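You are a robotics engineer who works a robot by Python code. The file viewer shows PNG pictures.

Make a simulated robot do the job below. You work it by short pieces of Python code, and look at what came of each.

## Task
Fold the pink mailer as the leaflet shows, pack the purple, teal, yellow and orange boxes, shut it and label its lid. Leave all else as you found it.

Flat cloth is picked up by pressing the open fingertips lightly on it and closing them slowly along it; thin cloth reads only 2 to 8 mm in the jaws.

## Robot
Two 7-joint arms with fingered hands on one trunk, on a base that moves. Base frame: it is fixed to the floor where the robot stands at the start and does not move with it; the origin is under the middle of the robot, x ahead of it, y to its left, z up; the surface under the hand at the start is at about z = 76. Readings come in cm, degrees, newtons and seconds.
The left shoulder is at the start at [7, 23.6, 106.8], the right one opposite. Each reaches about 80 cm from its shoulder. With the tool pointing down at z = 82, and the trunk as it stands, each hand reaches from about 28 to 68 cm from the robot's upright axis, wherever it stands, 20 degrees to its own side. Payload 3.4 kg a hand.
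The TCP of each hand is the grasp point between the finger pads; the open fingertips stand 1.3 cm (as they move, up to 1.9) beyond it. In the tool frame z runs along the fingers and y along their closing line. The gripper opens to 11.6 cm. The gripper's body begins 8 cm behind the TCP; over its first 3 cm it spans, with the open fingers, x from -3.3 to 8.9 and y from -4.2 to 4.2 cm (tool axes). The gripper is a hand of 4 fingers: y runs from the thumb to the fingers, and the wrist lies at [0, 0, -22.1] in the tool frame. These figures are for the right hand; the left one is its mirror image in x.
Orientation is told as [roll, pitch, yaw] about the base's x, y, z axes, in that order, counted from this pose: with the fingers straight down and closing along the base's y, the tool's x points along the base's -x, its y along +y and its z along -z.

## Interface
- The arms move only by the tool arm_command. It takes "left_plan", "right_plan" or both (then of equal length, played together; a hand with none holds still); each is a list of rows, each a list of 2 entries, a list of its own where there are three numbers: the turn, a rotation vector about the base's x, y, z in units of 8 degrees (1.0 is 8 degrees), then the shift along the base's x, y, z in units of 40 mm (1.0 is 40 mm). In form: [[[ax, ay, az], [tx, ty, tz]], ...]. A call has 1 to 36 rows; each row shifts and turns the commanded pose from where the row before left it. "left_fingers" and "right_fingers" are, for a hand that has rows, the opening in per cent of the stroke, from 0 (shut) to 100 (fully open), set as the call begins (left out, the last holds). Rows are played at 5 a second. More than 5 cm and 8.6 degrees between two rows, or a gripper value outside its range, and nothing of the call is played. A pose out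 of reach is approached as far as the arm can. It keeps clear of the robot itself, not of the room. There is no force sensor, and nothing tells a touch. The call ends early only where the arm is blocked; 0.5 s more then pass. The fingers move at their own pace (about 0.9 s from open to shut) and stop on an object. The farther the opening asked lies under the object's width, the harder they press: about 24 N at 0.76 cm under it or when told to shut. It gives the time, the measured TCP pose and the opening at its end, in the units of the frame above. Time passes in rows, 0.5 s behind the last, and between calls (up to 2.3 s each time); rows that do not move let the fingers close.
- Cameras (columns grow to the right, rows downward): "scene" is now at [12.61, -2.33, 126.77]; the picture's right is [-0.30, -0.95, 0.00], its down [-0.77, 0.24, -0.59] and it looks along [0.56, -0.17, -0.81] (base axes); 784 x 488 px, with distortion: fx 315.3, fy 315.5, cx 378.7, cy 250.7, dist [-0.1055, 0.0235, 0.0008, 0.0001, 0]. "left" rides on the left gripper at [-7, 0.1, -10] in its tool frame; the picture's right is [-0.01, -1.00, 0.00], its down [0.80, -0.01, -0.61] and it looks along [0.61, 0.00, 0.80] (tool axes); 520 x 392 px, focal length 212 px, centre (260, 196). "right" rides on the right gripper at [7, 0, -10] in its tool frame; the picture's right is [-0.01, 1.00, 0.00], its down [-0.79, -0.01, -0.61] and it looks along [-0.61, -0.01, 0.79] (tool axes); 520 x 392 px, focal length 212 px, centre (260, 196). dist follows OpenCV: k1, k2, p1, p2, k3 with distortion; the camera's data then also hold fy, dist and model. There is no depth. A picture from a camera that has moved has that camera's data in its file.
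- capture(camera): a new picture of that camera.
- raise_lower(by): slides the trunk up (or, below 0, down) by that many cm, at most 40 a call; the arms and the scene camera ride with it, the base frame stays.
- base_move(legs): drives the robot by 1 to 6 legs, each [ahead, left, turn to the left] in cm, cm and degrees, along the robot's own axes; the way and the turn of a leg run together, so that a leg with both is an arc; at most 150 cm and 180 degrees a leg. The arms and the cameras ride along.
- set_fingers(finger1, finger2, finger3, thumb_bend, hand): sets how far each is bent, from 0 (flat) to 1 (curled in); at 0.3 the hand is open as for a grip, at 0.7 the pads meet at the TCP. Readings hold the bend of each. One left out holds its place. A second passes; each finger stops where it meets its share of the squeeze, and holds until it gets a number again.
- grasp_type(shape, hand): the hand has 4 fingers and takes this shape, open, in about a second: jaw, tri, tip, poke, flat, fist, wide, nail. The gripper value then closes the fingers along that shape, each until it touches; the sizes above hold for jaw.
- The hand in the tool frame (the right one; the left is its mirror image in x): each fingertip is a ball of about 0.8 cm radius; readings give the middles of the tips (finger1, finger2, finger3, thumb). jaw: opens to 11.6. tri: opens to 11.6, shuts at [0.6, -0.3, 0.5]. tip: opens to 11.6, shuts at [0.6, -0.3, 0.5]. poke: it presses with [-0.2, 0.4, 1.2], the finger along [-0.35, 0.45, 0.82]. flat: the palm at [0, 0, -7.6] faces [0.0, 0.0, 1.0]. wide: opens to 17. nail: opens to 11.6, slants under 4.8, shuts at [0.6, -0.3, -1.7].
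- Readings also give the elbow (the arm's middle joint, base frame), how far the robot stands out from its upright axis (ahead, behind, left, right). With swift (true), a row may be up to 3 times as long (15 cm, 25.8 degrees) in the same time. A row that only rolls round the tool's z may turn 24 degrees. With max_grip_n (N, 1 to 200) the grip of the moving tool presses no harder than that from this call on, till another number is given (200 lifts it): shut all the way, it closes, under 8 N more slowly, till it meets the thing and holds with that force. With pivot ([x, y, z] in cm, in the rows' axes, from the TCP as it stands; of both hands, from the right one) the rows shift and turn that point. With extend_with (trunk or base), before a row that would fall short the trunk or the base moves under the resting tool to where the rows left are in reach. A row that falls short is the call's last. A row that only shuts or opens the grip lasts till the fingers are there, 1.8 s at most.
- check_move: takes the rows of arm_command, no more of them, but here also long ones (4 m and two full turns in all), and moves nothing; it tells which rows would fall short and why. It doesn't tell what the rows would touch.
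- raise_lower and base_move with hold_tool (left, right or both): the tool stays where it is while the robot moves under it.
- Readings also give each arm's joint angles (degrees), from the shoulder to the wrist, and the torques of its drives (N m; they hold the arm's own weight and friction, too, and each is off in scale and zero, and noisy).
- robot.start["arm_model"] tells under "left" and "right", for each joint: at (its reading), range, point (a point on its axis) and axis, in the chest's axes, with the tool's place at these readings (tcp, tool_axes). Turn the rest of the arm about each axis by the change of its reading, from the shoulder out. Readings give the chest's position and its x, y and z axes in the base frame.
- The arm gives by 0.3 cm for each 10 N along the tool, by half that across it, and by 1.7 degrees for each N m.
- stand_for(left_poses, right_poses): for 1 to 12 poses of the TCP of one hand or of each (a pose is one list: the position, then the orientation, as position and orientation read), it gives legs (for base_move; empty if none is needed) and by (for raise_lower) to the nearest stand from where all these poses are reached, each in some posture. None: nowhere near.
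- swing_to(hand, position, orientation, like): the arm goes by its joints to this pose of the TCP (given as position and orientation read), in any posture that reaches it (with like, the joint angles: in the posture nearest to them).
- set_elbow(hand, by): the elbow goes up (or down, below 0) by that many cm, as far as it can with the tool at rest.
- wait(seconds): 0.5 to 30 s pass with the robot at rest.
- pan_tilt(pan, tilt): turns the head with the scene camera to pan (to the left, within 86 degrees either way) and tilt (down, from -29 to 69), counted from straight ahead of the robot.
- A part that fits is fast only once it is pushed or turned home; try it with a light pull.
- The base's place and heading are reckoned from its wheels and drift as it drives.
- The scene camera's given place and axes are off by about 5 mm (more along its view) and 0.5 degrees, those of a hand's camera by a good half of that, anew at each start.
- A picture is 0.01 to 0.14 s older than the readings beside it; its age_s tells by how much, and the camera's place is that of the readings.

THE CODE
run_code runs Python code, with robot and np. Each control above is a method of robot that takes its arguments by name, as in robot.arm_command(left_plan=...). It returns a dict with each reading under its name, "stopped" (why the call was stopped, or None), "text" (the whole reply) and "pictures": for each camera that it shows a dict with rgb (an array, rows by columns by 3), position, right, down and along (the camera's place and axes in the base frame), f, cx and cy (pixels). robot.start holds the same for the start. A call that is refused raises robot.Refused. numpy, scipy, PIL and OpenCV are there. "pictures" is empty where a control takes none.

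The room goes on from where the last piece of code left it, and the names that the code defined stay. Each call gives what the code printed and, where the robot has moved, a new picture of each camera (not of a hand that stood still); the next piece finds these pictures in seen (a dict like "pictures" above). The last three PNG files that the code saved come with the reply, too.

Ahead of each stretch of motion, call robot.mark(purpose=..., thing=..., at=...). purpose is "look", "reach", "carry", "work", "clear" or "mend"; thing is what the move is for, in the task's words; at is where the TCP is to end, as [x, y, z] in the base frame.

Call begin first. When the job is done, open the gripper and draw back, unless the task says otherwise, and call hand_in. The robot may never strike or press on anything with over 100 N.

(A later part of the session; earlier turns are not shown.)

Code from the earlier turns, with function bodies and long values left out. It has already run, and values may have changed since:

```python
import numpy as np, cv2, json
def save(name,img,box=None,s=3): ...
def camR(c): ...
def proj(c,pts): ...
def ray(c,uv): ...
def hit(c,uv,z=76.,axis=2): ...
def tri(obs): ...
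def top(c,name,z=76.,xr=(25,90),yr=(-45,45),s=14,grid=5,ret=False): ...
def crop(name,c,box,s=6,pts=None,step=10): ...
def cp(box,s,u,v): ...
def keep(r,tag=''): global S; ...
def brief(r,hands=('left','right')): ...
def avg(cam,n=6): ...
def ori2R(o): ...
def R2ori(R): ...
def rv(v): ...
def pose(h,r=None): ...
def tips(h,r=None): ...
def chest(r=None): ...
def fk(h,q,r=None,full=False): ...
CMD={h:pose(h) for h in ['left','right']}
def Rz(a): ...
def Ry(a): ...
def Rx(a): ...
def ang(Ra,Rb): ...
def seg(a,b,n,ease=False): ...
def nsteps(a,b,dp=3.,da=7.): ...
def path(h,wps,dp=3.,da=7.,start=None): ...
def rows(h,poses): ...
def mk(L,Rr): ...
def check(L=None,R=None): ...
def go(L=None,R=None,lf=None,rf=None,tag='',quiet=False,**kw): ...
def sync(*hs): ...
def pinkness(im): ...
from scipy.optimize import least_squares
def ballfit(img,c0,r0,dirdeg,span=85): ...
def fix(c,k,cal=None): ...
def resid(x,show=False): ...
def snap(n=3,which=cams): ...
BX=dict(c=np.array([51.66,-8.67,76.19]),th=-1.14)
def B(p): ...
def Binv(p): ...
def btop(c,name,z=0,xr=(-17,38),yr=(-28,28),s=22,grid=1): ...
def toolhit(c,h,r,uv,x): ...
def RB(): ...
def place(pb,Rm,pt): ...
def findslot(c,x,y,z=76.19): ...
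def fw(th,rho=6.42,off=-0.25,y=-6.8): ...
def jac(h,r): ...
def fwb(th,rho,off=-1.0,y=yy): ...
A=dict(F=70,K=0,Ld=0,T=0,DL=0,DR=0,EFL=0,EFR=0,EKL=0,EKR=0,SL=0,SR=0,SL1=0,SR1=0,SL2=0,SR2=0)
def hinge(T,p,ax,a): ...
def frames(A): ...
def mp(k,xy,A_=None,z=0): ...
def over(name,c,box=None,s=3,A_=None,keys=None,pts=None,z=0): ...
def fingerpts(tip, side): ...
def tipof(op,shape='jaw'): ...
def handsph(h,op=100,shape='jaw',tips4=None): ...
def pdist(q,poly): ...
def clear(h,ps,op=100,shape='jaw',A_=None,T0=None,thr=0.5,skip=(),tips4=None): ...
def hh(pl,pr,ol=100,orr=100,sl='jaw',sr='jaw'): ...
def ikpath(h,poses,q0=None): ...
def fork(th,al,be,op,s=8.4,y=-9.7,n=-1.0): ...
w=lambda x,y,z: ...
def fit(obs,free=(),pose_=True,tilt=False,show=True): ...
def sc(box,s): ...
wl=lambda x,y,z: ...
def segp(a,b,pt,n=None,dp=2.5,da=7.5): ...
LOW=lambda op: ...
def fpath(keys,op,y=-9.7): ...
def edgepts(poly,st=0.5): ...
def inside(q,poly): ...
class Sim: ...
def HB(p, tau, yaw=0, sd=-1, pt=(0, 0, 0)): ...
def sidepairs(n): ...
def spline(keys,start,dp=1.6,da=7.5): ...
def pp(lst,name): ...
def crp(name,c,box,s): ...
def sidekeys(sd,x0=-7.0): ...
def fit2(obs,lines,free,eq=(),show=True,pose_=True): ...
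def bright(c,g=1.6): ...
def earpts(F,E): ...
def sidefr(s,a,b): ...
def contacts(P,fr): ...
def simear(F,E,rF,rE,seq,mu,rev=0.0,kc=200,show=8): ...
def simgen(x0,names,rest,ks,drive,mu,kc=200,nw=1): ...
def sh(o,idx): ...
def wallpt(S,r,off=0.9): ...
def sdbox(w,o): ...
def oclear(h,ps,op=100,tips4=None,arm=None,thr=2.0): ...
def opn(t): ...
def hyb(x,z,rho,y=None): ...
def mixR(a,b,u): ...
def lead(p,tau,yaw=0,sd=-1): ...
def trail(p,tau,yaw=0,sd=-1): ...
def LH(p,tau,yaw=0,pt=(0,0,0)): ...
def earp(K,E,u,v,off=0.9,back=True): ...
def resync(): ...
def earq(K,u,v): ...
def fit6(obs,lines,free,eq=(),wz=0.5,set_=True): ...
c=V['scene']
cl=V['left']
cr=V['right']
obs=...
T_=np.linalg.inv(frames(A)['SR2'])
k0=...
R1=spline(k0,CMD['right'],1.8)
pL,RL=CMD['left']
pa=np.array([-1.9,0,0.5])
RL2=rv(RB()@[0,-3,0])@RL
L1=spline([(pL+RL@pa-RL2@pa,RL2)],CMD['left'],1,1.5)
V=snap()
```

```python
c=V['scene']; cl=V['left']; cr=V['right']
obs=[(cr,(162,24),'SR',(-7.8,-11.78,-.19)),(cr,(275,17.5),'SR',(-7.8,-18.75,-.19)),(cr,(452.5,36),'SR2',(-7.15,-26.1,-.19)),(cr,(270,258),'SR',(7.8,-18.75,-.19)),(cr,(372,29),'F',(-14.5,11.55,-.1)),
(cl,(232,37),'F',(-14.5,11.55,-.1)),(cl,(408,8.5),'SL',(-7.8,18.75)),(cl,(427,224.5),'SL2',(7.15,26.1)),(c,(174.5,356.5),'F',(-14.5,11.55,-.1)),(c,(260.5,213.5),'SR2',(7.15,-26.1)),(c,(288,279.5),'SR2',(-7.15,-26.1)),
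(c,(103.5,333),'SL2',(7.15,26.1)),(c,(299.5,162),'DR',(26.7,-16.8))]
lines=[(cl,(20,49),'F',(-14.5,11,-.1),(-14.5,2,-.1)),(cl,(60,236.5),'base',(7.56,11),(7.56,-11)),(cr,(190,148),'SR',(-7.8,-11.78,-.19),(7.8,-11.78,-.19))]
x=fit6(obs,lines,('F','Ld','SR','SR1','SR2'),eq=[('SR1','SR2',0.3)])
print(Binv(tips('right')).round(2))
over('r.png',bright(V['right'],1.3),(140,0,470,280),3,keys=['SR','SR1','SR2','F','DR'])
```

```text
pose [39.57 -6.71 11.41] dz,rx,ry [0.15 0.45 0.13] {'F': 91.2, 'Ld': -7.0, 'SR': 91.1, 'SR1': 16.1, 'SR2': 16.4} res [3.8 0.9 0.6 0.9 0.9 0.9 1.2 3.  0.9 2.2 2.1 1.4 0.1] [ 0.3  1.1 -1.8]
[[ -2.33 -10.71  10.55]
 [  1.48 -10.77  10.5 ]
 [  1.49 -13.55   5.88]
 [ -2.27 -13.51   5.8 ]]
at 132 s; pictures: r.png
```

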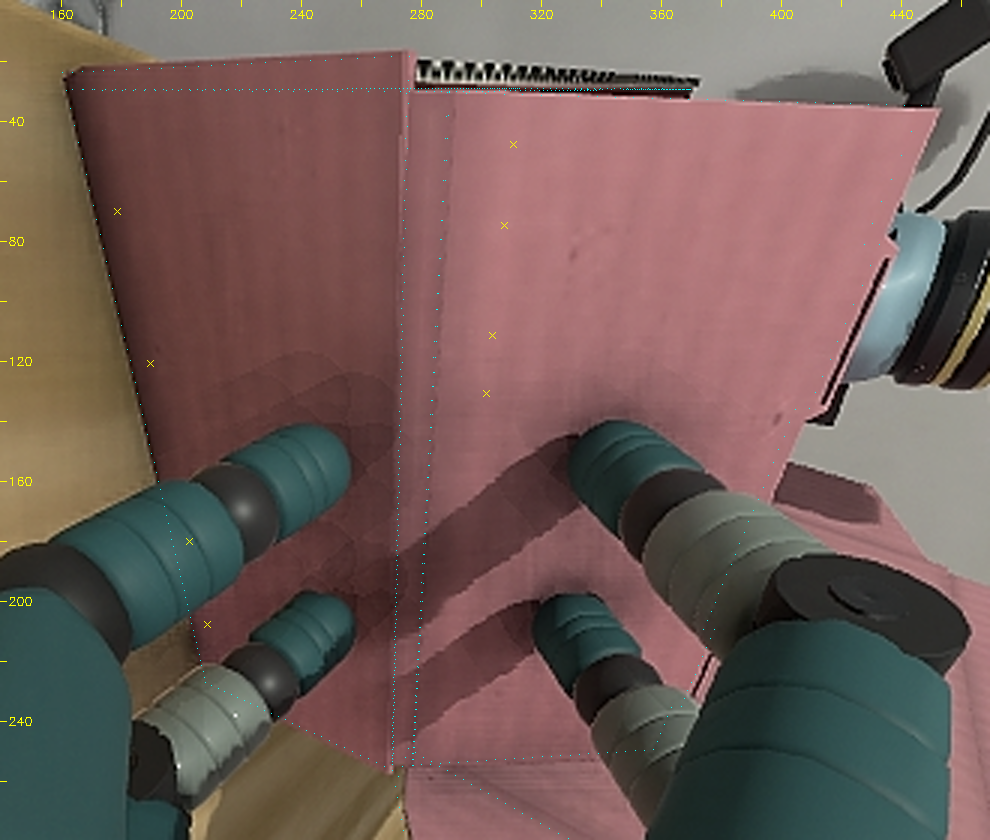

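```python
k1=[trail((0,-13.1,5.7),50,0),trail((0,-12.8,5.3),41,0),trail((0,-12.7,4.95),32,0),trail((0,-12.65,4.55),22,0)]
R1=spline(k1,CMD['right'],1.2,5)
robot.mark(purpose='work',thing='right inner wall of the pink mailer',at=list(map(float,R1[-1][0])))
r=go(None,R1,tag='rollR1')
print(Binv(tips('right')).round(2),Binv(tips('left')).round(2))
A.update(SR=90,SR1=56,SR2=54)
V=snap()
over('s.png',V['scene'],(160,180,380,380),5)
over('l.png',bright(V['left'],1.5),None,2)
over('r.png',bright(V['right'],1.3),None,2)
```

```text
left p [37.22  4.46 79.54] ori [0.1, 3.1, -171.7] err [0.03 0.04 0.07] [-0.2 -0.1  0.1] open 0.1 elb [16.83, 28.23, 104.35] q [78.4, 63.9, -87.6, 120.3, -101.3, 84.2, 155.0]
right p [ 42.   -18.58  81.61] ori [22.1, -0.1, 11.8] err [ 0.04 -0.01  0.06] [ 0.1 -0.1  0.4] open 3.75 elb [27.38, -52.7, 102.6] q [79.1, 27.7, -85.0, 92.0, -85.8, 72.8, 139.9]
[[ -1.88  -7.85   6.54]
 [  1.97  -7.64   6.58]
 [  1.95 -12.7    4.61]
 [ -1.81 -12.76   4.53]] [[-2.01  9.66  2.55]
 [ 1.8  10.73  3.25]
 [ 1.89 12.14  3.18]
 [-1.94 11.11  3.3 ]]
at 135 s; pictures: scene, right, s.png, l.png, r.png
```

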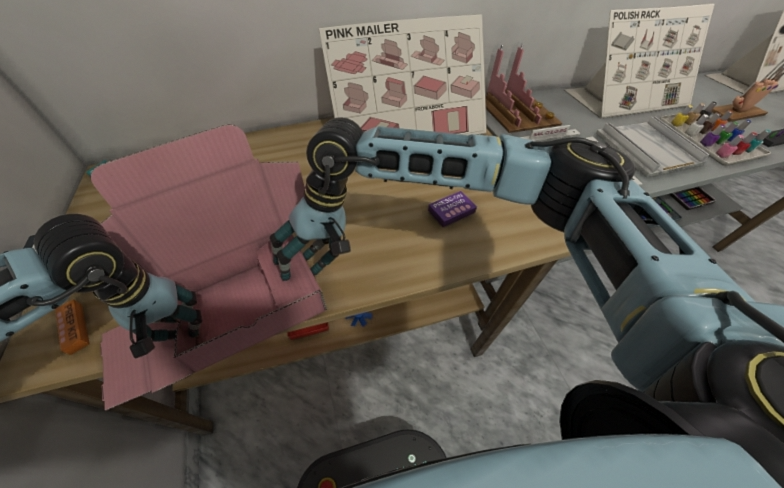

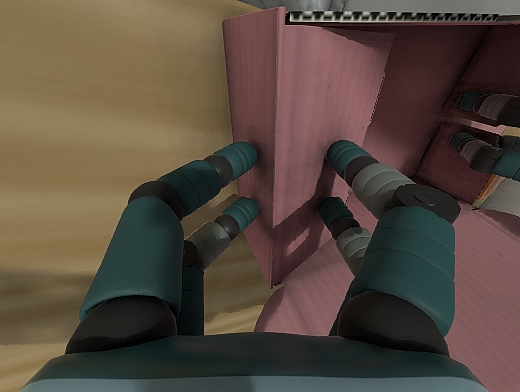

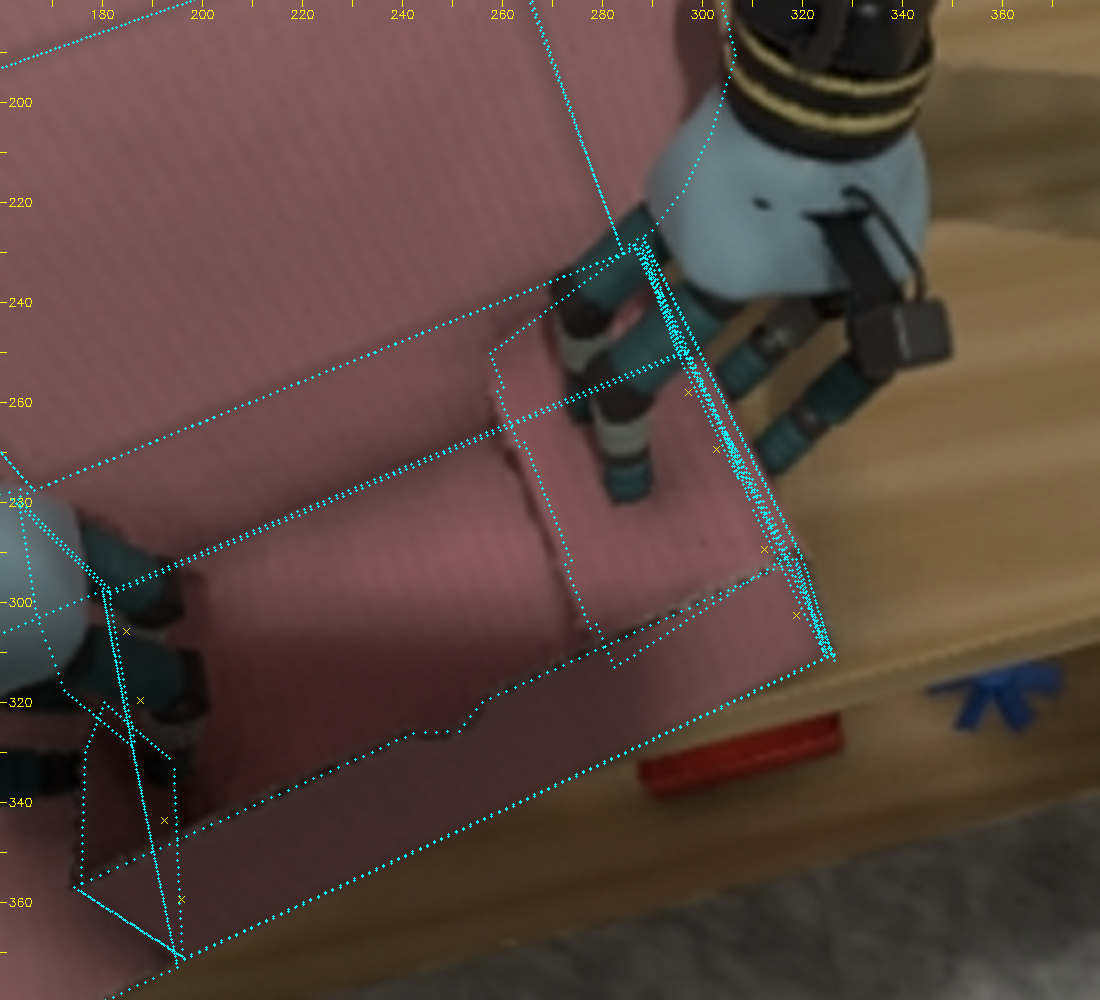

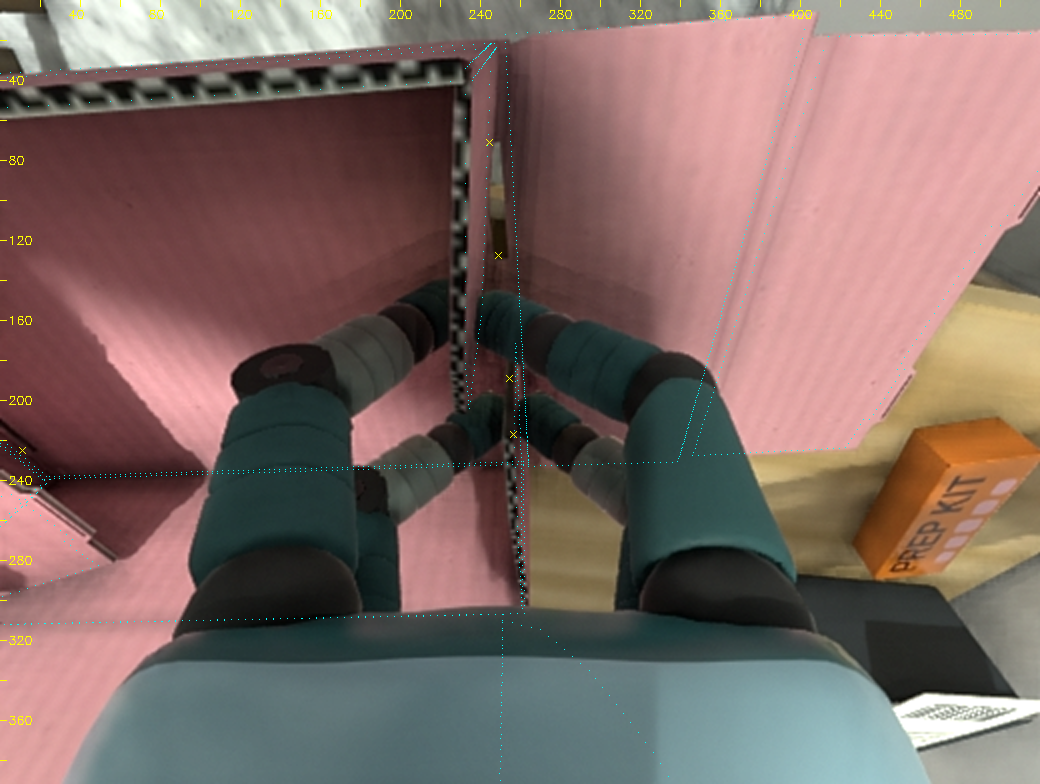

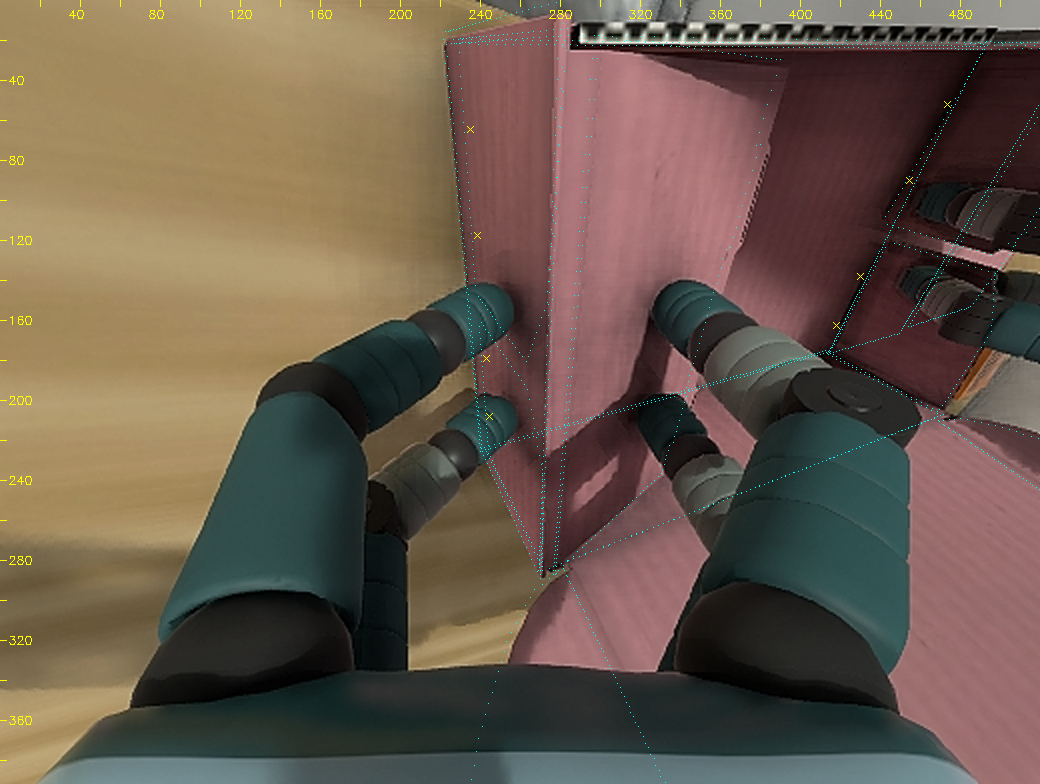

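```python
k2=[trail((0,-12.62,4.1),13,0),trail((0,-12.6,3.5),5,0),trail((0,-12.5,3.0),0,0)]
R1=spline(k2,CMD['right'],1.2,5)
robot.mark(purpose='work',thing='right inner wall of the pink mailer',at=list(map(float,R1[-1][0])))
r=go(None,R1,tag='rollR2')
print(Binv(tips('right')).round(2))
R2=spline([HB((0,-11.5,3.3),0,0)],CMD['right'],0.1)
R2=R2[:1]+R2[-1:]*3
r=go(None,R2,rf=0,tag='pinchR')
print(Binv(tips('right')).round(2),Binv(tips('left')).round(2)); print(r['text'][:300])
A.update(SR=90,SR1=90,SR2=90)
V=snap()
over('s.png',V['scene'],(160,180,380,380),5)
crp('l.png',bright(V['left'],2),(0,150,130,330),6)
over('r.png',bright(V['right'],1.5),None,2)
```

```text
left p [37.2   4.47 79.55] ori [0.0, 3.1, -171.7] err [0.01 0.05 0.08] [-0.1 -0.1  0.1] open 0.11 elb [16.83, 28.23, 104.35] q [78.4, 63.9, -87.6, 120.3, -101.3, 84.3, 155.0]
right p [ 42.04 -18.32  79.93] ori [-0.1, 0.2, 11.6] err [ 0.16 -0.14  0.19] [-0.1  0.2  0.2] open 3.63 elb [29.52, -46.02, 104.71] q [85.7, 13.4, -93.7, 84.7, -93.7, 84.9, 150.0]
[[ -1.79  -7.57   3.17]
 [  1.94  -7.4    3.1 ]
 [  1.99 -12.66   3.31]
 [ -1.78 -12.84   3.15]]
left p [37.03  4.58 79.39] ori [0.0, 3.0, -171.9] err [-0.16  0.16 -0.08] [-0.1 -0.  -0.1] open 0.11 elb [16.83, 28.23, 104.35] q [78.4, 64.0, -87.6, 120.3, -101.2, 84.4, 155.1]
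right p [ 42.01 -18.04  79.46] ori [-0.2, 0.1, 11.5] err [ 0.17 -0.05 -0.08] [-0.2  0.1  0.1] open 0.49 elb [29.42, -45.77, 104.75] q [85.5, 13.1, -94.1, 84.6, -94.0, 84.6, 150.4]
[[ -1.7   -9.07   2.88]
 [  2.03  -9.06   2.82]
 [  2.03 -10.94   3.22]
 [ -1.73 -11.09   3.13]] [[-2.19 10.23  2.5 ]
 [ 1.64 10.88  3.09]
 [ 1.67 12.37  3.05]
 [-2.14 11.69  2.96]]
clock: 137.7
left_position: [37.03, 4.58, 79.39]
left_orientation: [0.0, 3.0, -171.9]
left_opening: 0.11
left_shape: fingers
left_bend: [0.65, 0.72, 0.7, 0.76]
left_fingertips: [[-1.89, 1.45, 0.55], [1.92, 0.58, 0.16], [1.86, -0.91, 0.2], [-1.9, -0.01, 0.09]]
left_joint angles: [78.4, 64.0, -87.6, 1
at 138 s; pictures: scene, right, s.png, l.png, r.png
```

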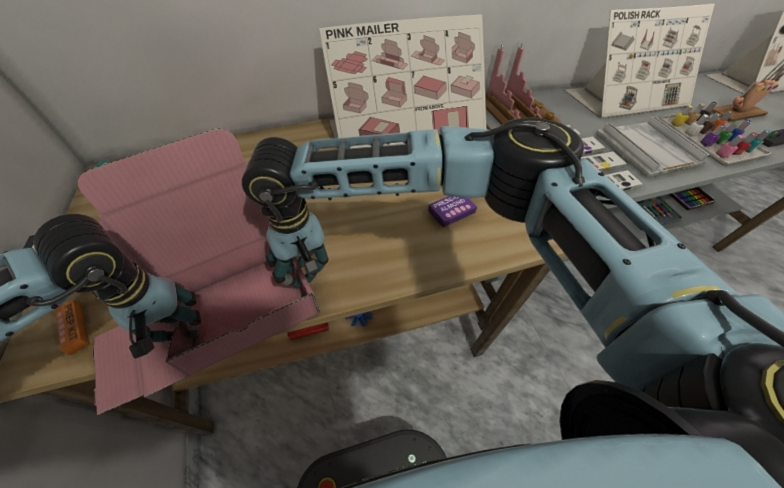

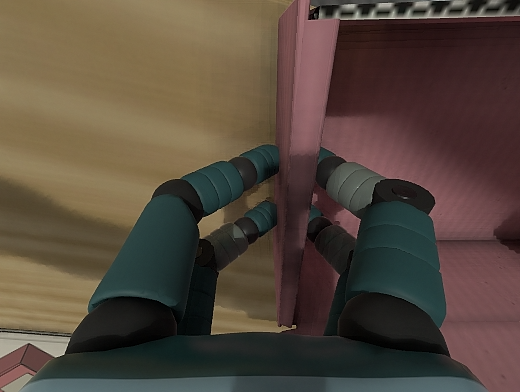

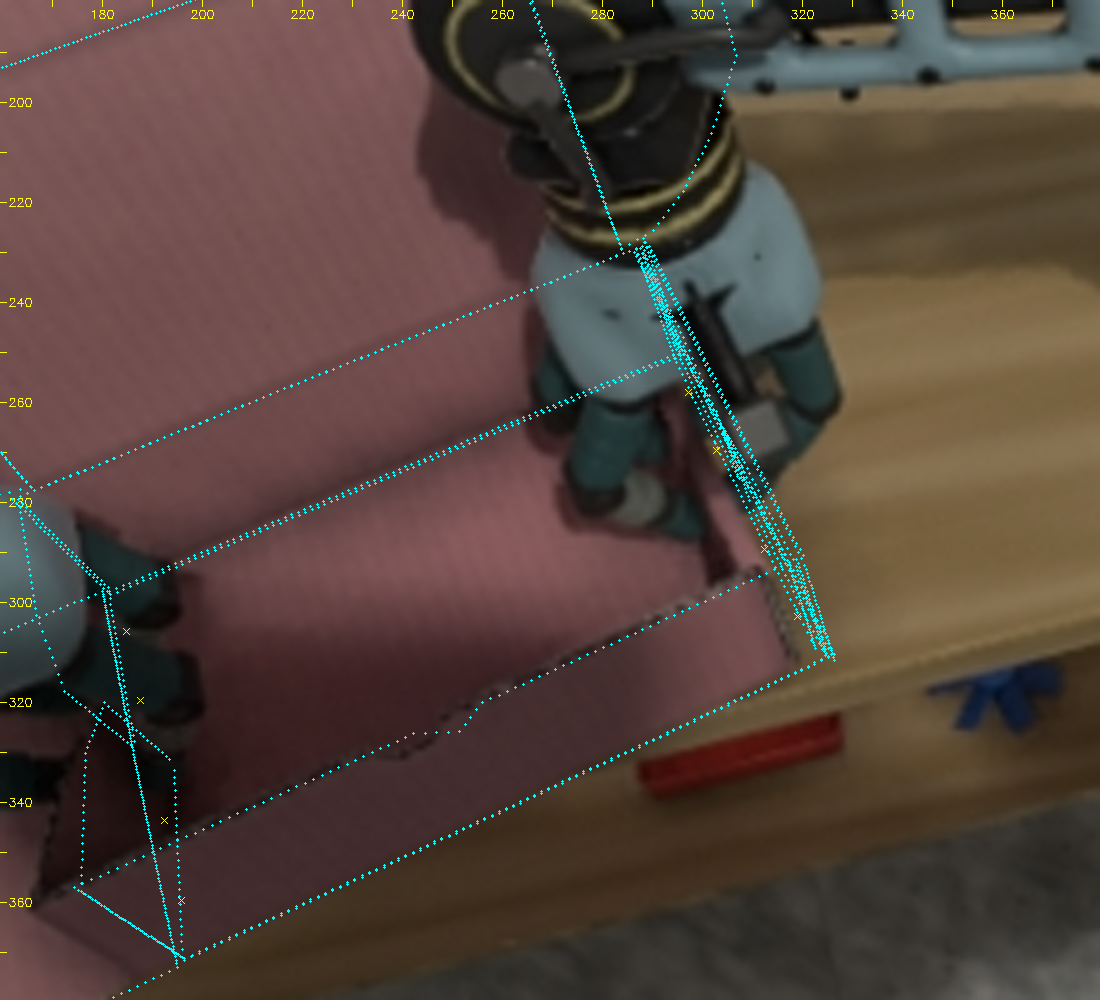

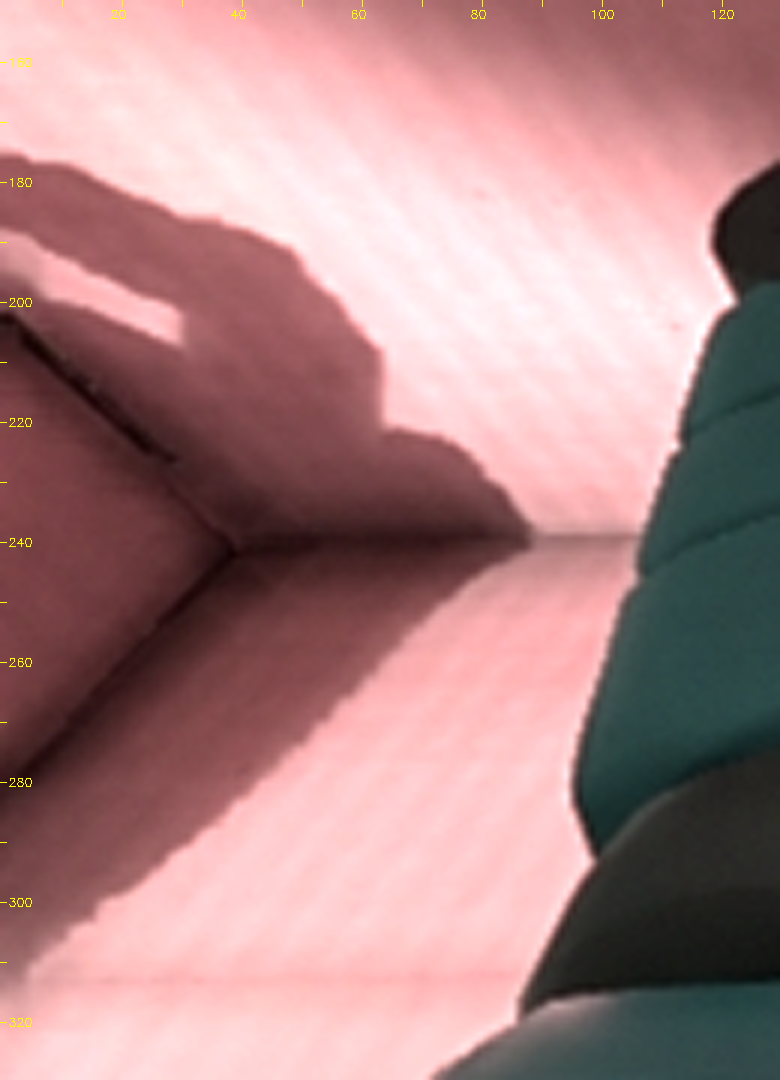

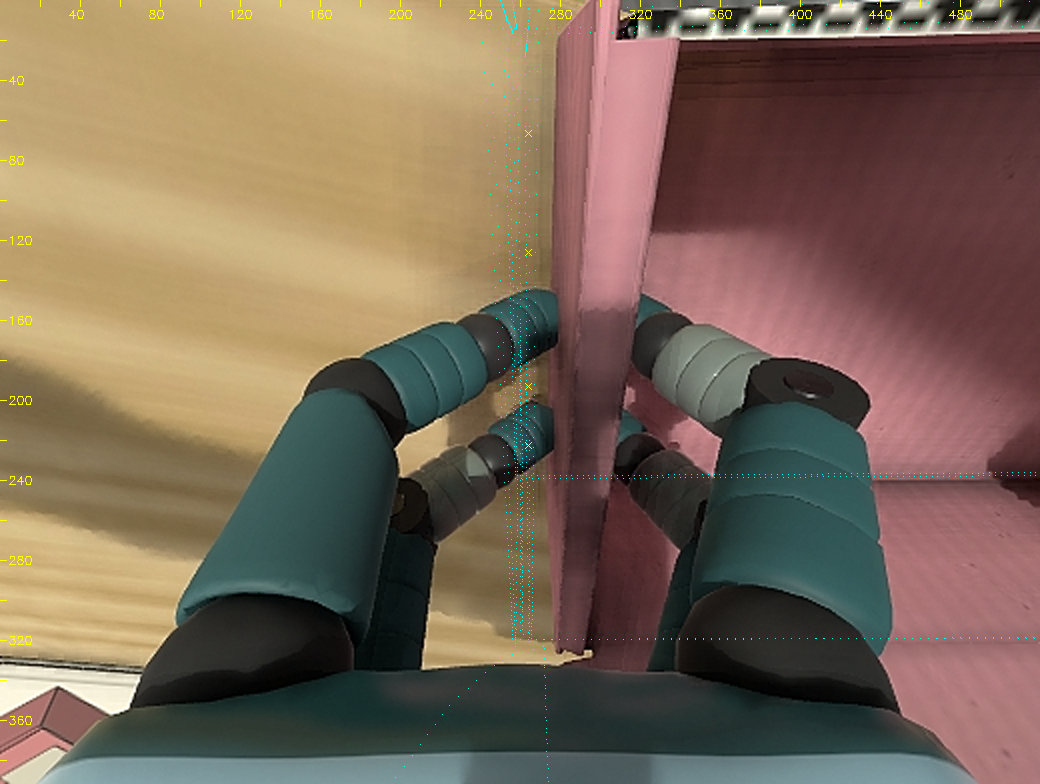

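```python
V=snap(5)
c=V['scene']; cl=V['left']; cr=V['right']
crp('l.png',bright(cl,2),(0,180,70,260),12)
crp('s.png',bright(c,1.6),(150,215,340,385),6)
crp('r.png',bright(cr,1.6),(250,0,380,340),3)
```

```text
at 138 s; pictures: l.png, s.png, r.png
```

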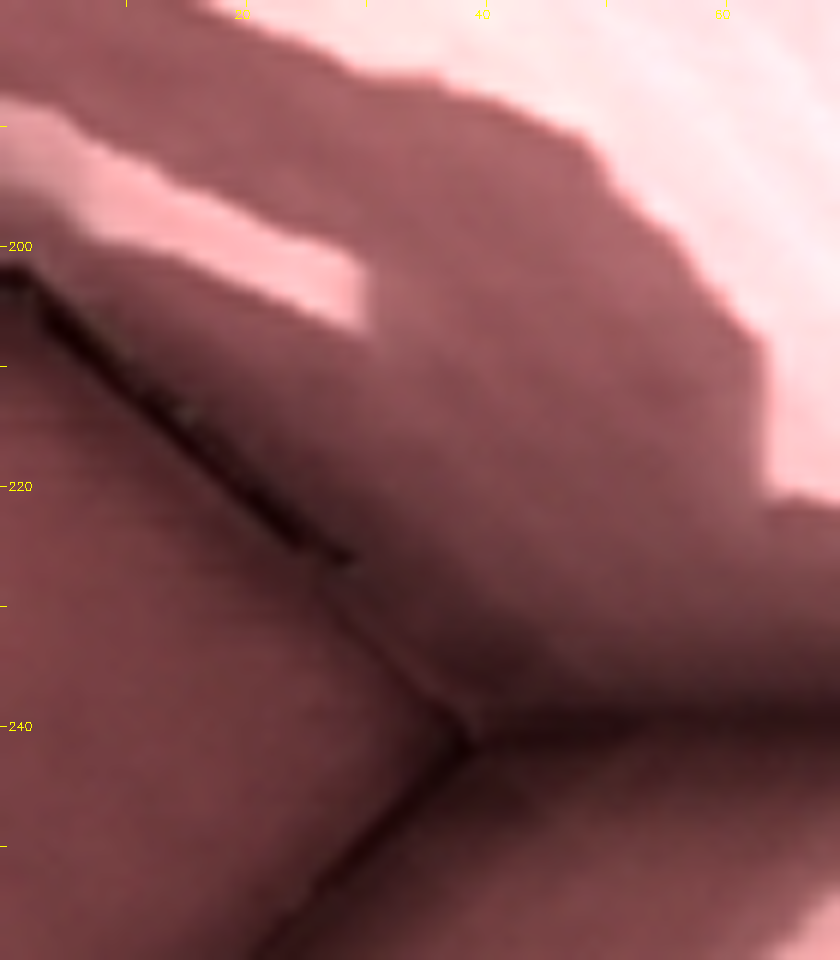

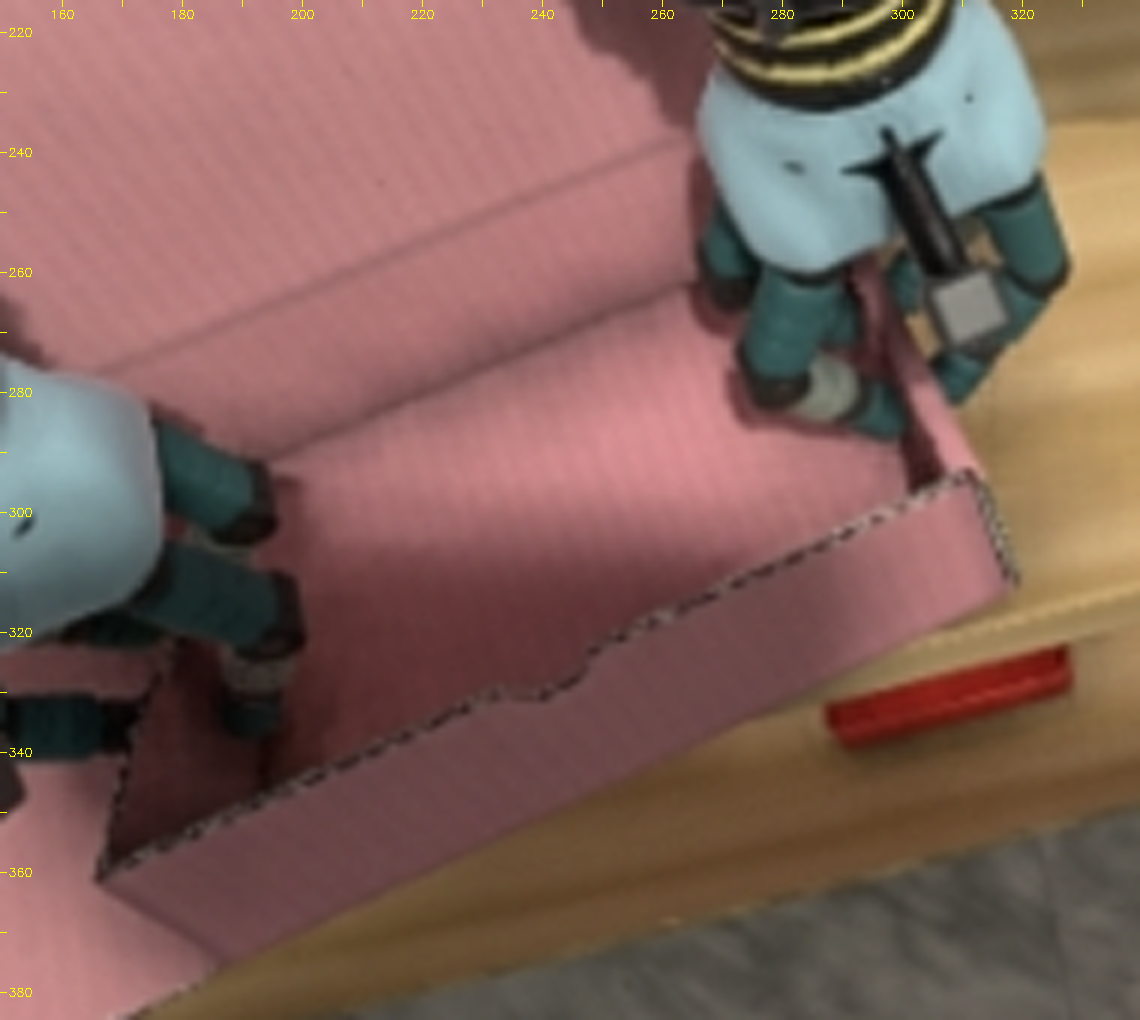

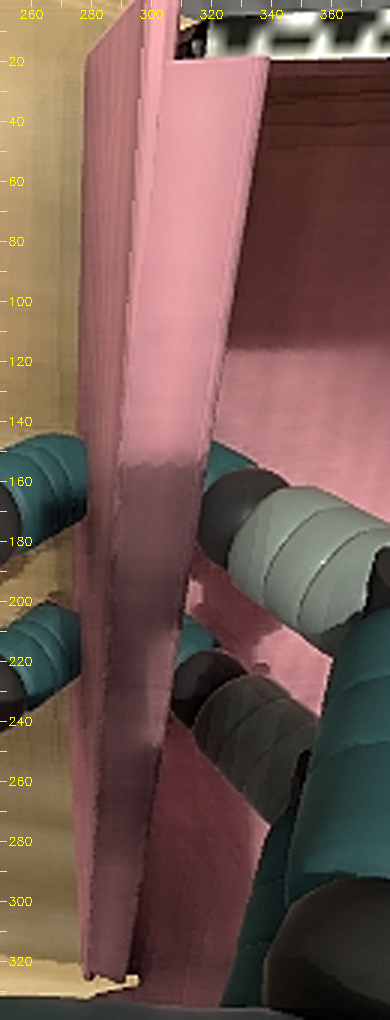

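```python
c=V['scene']; cl=V['left']; cr=V['right']
obs=[(c,(166,361.5),'F',(-14.5,11.55,-.1)),(c,(311.5,293.5),'F',(-14.5,-11.55,-.1)),(c,(319,312),'SR',(-7.8,-11.78,-.19)),(c,(187,375),'base',(-7.75,11.7,-.19)),(cl,(38.5,241.5),'base',(7.56,-11.05)),(cl,(15.5,214),'base',(4.05,-11.05)),(cr,(278,19),'SR',(-7.8,-11.78,-.19))]
x=fit6(obs,[(cl,(100,239),'base',(7.56,11),(7.56,-11))],('F',),wz=5)
print(Binv(tips('right')).round(2))
Rd=path('right',[(CMD['right'][0]+[0,0,-1.3],None,4)])
robot.mark(purpose='work',thing='right inner wall tabs of the pink mailer',at=list(map(float,Rd[-1][0])))
r=go(None,Rd,tag='pressR')
print(Binv(tips('right')).round(2))
V=snap(4); crp('l.png',bright(V['left'],2),(0,180,70,260),12); crp('r.png',bright(V['right'],1.6),(250,0,380,340),3)
```

```text
pose [39.61 -5.33 11.49] dz,rx,ry [ 0.02  0.02 -0.06] {'F': 89.5} res [0.8 1.3 1.1 0.7 5.  2.  0.3] [0.2]
[[ -2.03 -10.41   2.88]
 [  1.7  -10.41   2.82]
 [  1.7  -12.29   3.22]
 [ -2.06 -12.43   3.13]]
left p [37.17  4.46 79.45] ori [0.0, 3.1, -171.8] err [-0.02  0.04 -0.02] [-0.1 -0.1  0. ] open 0.16 elb [16.83, 28.23, 104.35] q [78.4, 63.9, -87.7, 120.1, -101.4, 84.2, 154.9]
right p [ 41.87 -18.14  79.29] ori [0.8, 0.0, 11.4] err [ 0.03 -0.15  1.05] [ 0.8  0.2 -0. ] open 0.67 elb [29.5, -46.09, 104.72] q [84.9, 13.3, -94.0, 84.1, -94.2, 83.8, 149.7]
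[[ -2.18 -10.47   2.76]
 [  1.57 -10.37   2.79]
 [  1.57 -12.32   3.06]
 [ -2.24 -12.39   3.05]]
at 139 s; pictures: scene, l.png, r.png
```

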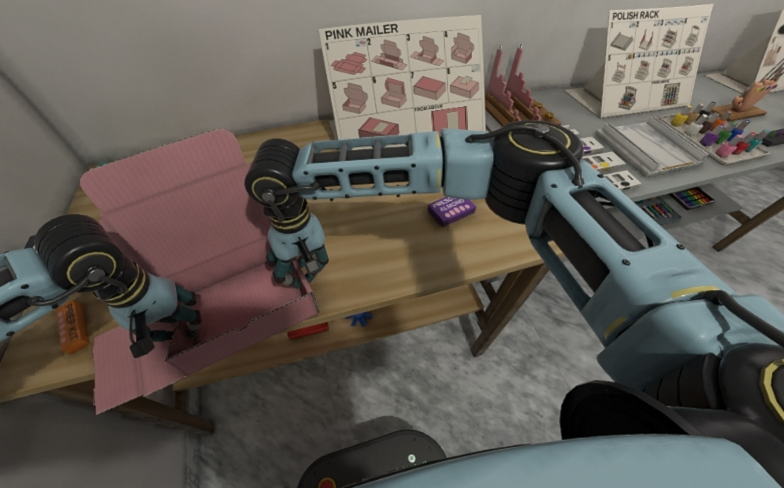

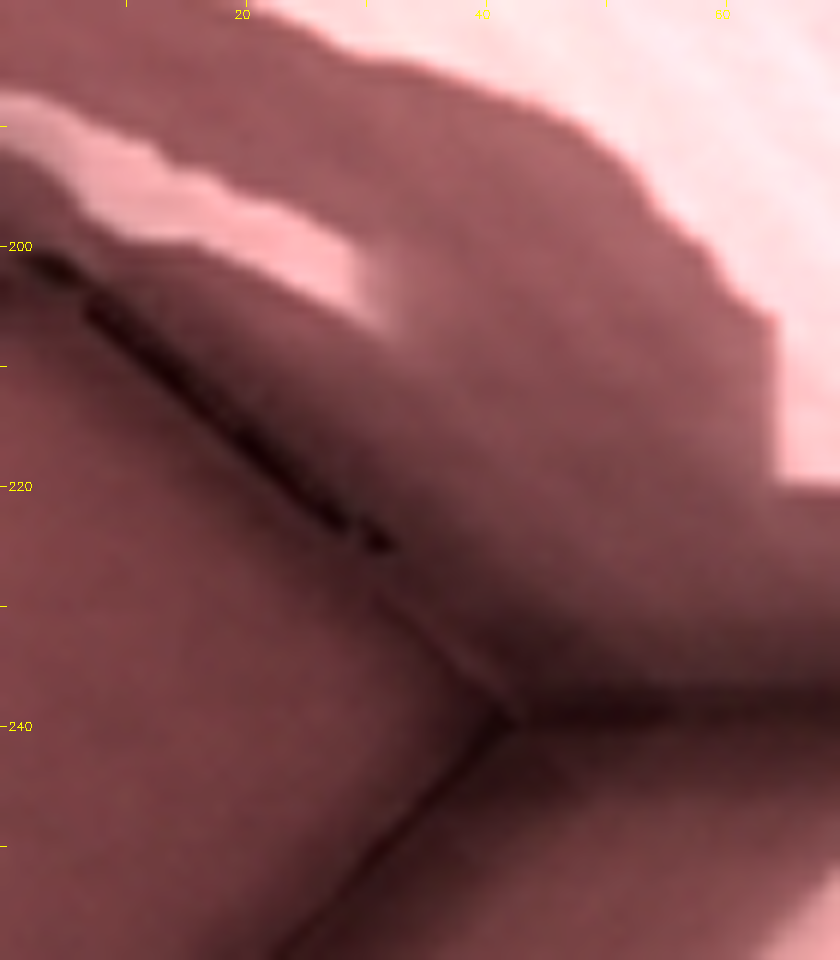

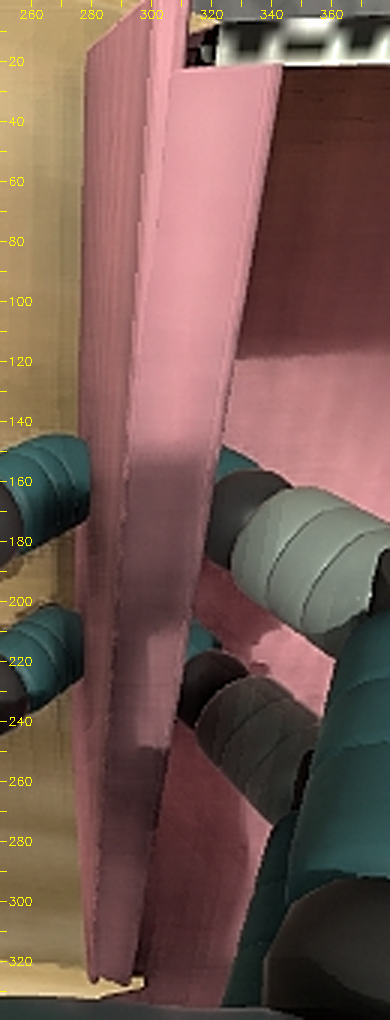

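```python
old=dict(c=BX['c'].copy(),th=BX['th'])
pL=CMD['left']
BX['c']=np.array([39.1,-16.3,76.24]); BX['th']=12.0
wait_=lead((-4.3,-28.5,7.5),70,4,+1)
new=dict(c=BX['c'].copy(),th=BX['th'])
Ll=[pL]*2+spline([(pL[0]+[0,0.3,6.5],pL[1])],pL,2.4)
Ll+=spline([(pL[0]+[-2,3,9],mixR(pL[1],wait_[1],0.35)),wait_],Ll[-1],3.0,7)
pr,Rr_=CMD['right']; dR=Rz(new['th']-old['th']); p0=pr+[0,0,1.15]
p1=new['c']+dR@(p0-old['c'])
Rs=[(p0-[0,0,0.5],Rr_)]*1+[(p0-[0,0,.1],Rr_)]*5+seg((p0-[0,0,.1],Rr_),(p1-[0,0,.1],dR@Rr_),8)
print(len(Ll),len(Rs)); check(Ll,Rs)
ik=ikpath('left',Ll)
for ps,(q,el,wr,e) in zip(Ll,ik): print(ps[0].round(1),q.round(0),el.round(0),oclear('left',ps,50,arm=(el,wr)))
BX.update(old)
for ps in Ll[2:8]: print(clear('left',ps,50,thr=0.6))
```

```text
16 14
every row is in reach
left fingertips at the last pose, as now bent (base frame): [[26.8, 11.0, 81.1], [30.3, 12.8, 80.3], [30.2, 13.2, 78.9], [26.5, 12.1, 80.0]]
right fingertips at the last pose, as now bent (base frame): [[39.1, -26.9, 78.9], [42.8, -26.0, 78.9], [43.2, -27.9, 79.2], [39.5, -28.8, 79.2]]
[37.2  4.4 79.5] [  78.   63.  -88.  119. -101.   84.  155.] [ 17.  28. 104.] 
[37.2  4.4 79.5] [  78.   63.  -88.  119. -101.   84.  155.] [ 17.  28. 104.] 
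[37.2  4.5 81.6] [ 81.  63. -86. 119. -99.  87. 154.] [ 17.  28. 105.] 
[37.2  4.6 83.8] [ 83.  64. -85. 120. -96.  90. 154.] [ 17.  28. 106.] 
[37.2  4.7 86. ] [ 85.  64. -83. 120. -93.  92. 154.] [ 17.  28. 106.] 
[36.7  5.4 86.6] [ 84.  70. -81. 122. -90.  87. 150.] [ 14.  29. 106.] 
[36.2  6.1 87.2] [ 83.  76. -79. 123. -85.  82. 146.] [ 11.  31. 107.] 
[35.7  6.7 87.8] [ 82.  82. -78. 124. -80.  77. 141.] [  9.  31. 107.] 
[35.2  7.4 88.5] [ 80.  87. -78. 124. -74.  73. 135.] [  6.  32. 107.] 
[34.2  8.2 87.2] [ 78.  93. -80. 124. -68.  65. 127.] [  3.  32. 107.] 
[33.3  8.9 86. ] [ 75.  98. -84. 123. -61.  59. 117.] [  1.  32. 108.] 
[32.3  9.6 84.7] [ 74. 102. -88. 121. -52.  55. 105.] [ -0.  32. 108.] 
[31.3 10.4 83.5] [ 73. 103. -94. 119. -42.  53.  92.] [ -1.  32. 108.] 
[30.4 11.1 82.3] [  73.  104. -100.  115.  -31.   54.   79.] [ -2.  32. 108.] 
[29.4 11.8 81. ] [  73.  103. -107.  110.  -21.   56.   67.] [ -2.  32. 107.] 
[28.4 12.6 79.8] [  73.  101. -113.  104.  -11.   61.   55.] [ -1.  32. 107.]
at 139 s; pictures: scene
```

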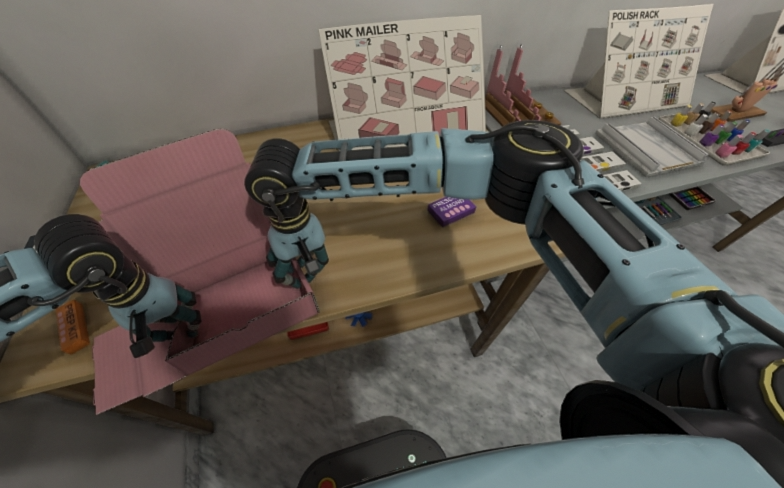

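```python
robot.mark(purpose='carry',thing='pink mailer',at=list(map(float,Rs[-1][0])))
r=go(Ll,Rs,lf=55,tag='slide')
BX.update(new); A.update(EFL=72,EKL=62,F=88,K=88)
V=snap()
over('s.png',V['scene'],(130,100,430,400),3.5)
over('l.png',bright(V['left'],1.4),None,2)
```

```text
left p [28.28 12.65 79.8 ] ori [70.3, -0.1, -163.9] err [-0.14  0.07  0.02] [-0.3  0.   0.1] open 6.38 elb [-0.9, 31.93, 106.81] q [72.8, 102.4, -112.6, 105.7, -11.2, 61.1, 55.7]
right p [ 41.5  -28.92  79.29] ori [0.2, 0.3, 12.0] err [0.06 0.01 0.  ] [0.1 0.3 0.1] open 0.67 elb [26.44, -55.37, 105.31] q [87.1, 34.0, -95.8, 99.6, -93.3, 83.0, 143.9]
at 144 s; pictures: scene, right, left, s.png, l.png
```

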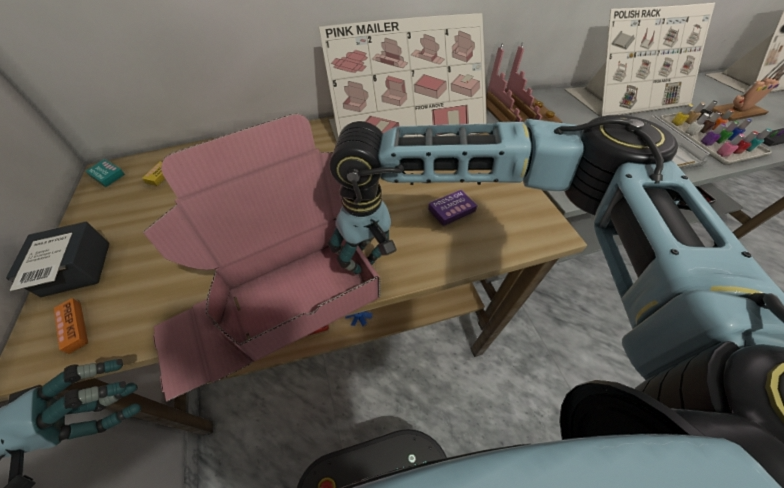

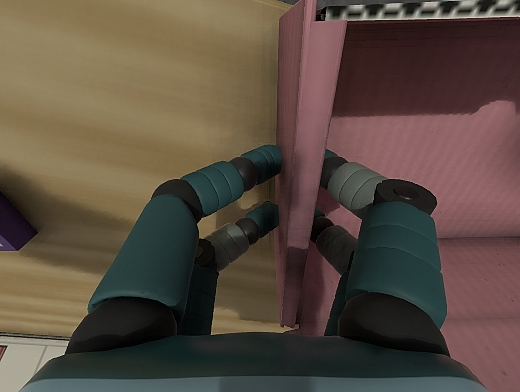

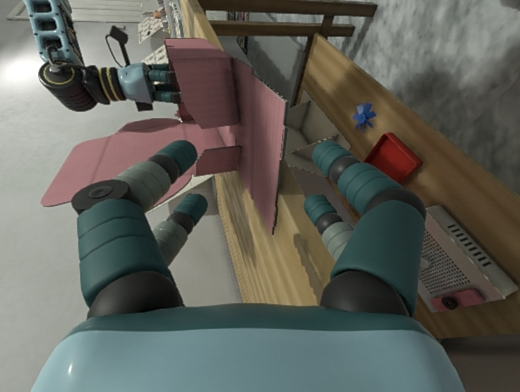

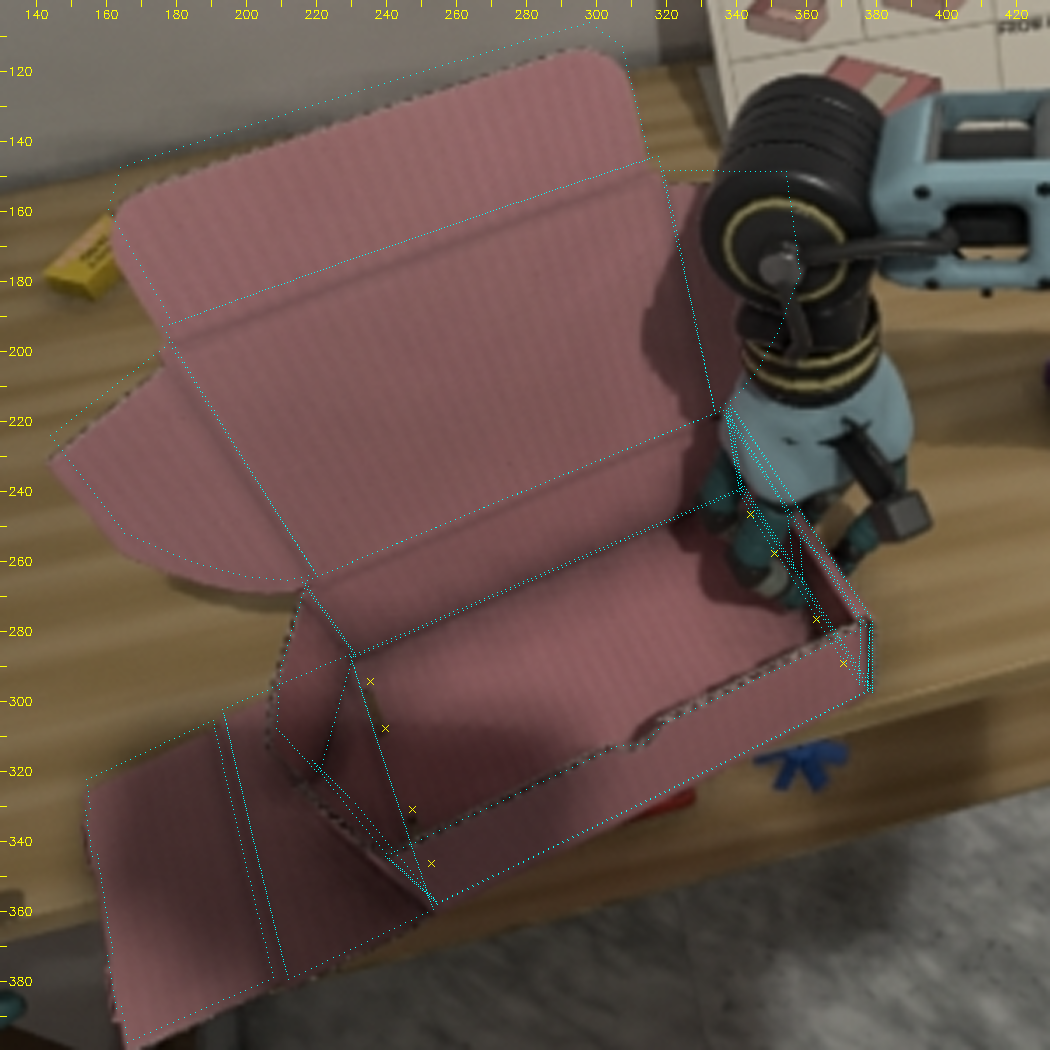

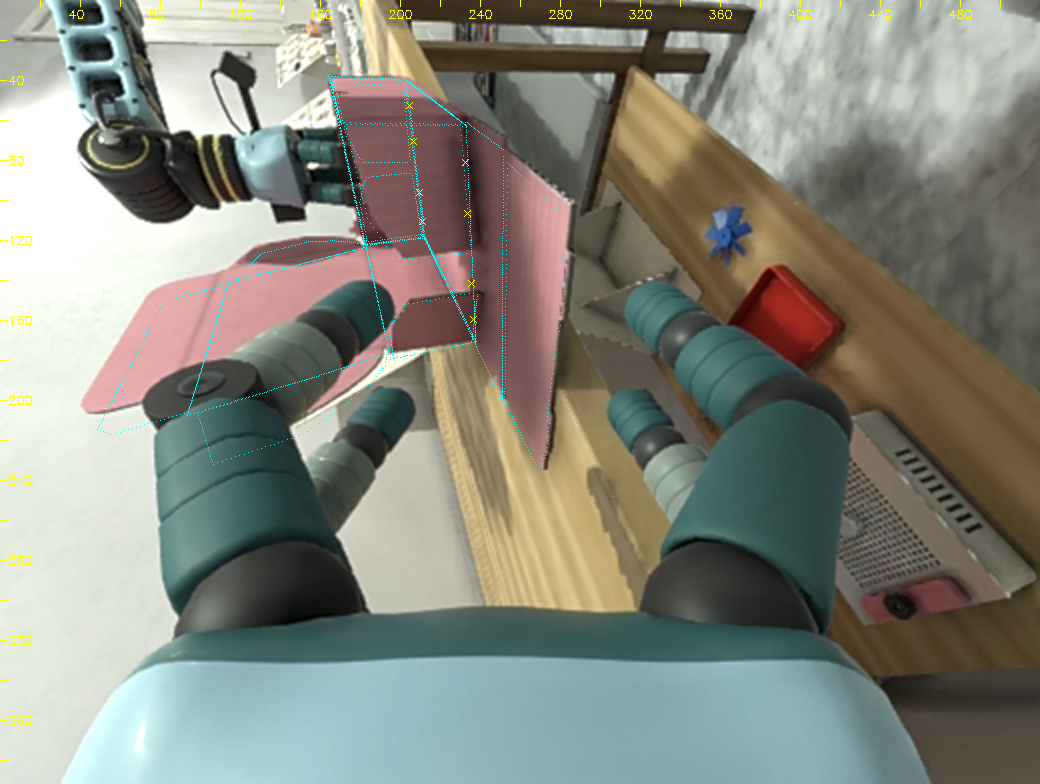

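```python
c=V['scene']; cl=V['left']
Ru=spline([(CMD['right'][0]+RB()@[-0.4,0.6,6.3],CMD['right'][1])],CMD['right'],2.2)
Ru=[CMD['right']]*2+Ru
robot.mark(purpose='reach',thing='base of the pink mailer (hold)',at=list(map(float,B([0,-3.5,1.3]))))
r=go(None,Ru,rf=95,tag='liftR')
V=snap(4)
crp('s.png',bright(V['scene'],1.5),(200,190,400,370),5.5)
crp('r.png',bright(V['right'],1.5),(180,0,400,340),3)
```

```text
left p [28.3  12.63 79.8 ] ori [70.2, -0.1, -163.9] err [-0.12  0.05  0.02] [-0.2  0.   0.1] open 6.38 elb [-0.9, 31.93, 106.81] q [72.8, 102.4, -112.6, 105.7, -11.2, 61.1, 55.7]
right p [ 40.9  -28.58  85.38] ori [0.1, 0.2, 12.0] err [-0.03 -0.15 -0.21] [0.1 0.2 0.1] open 11.08 elb [26.3, -55.44, 107.88] q [92.4, 34.2, -91.4, 101.5, -87.9, 89.7, 145.2]
at 146 s; pictures: scene, right, s.png, r.png
```

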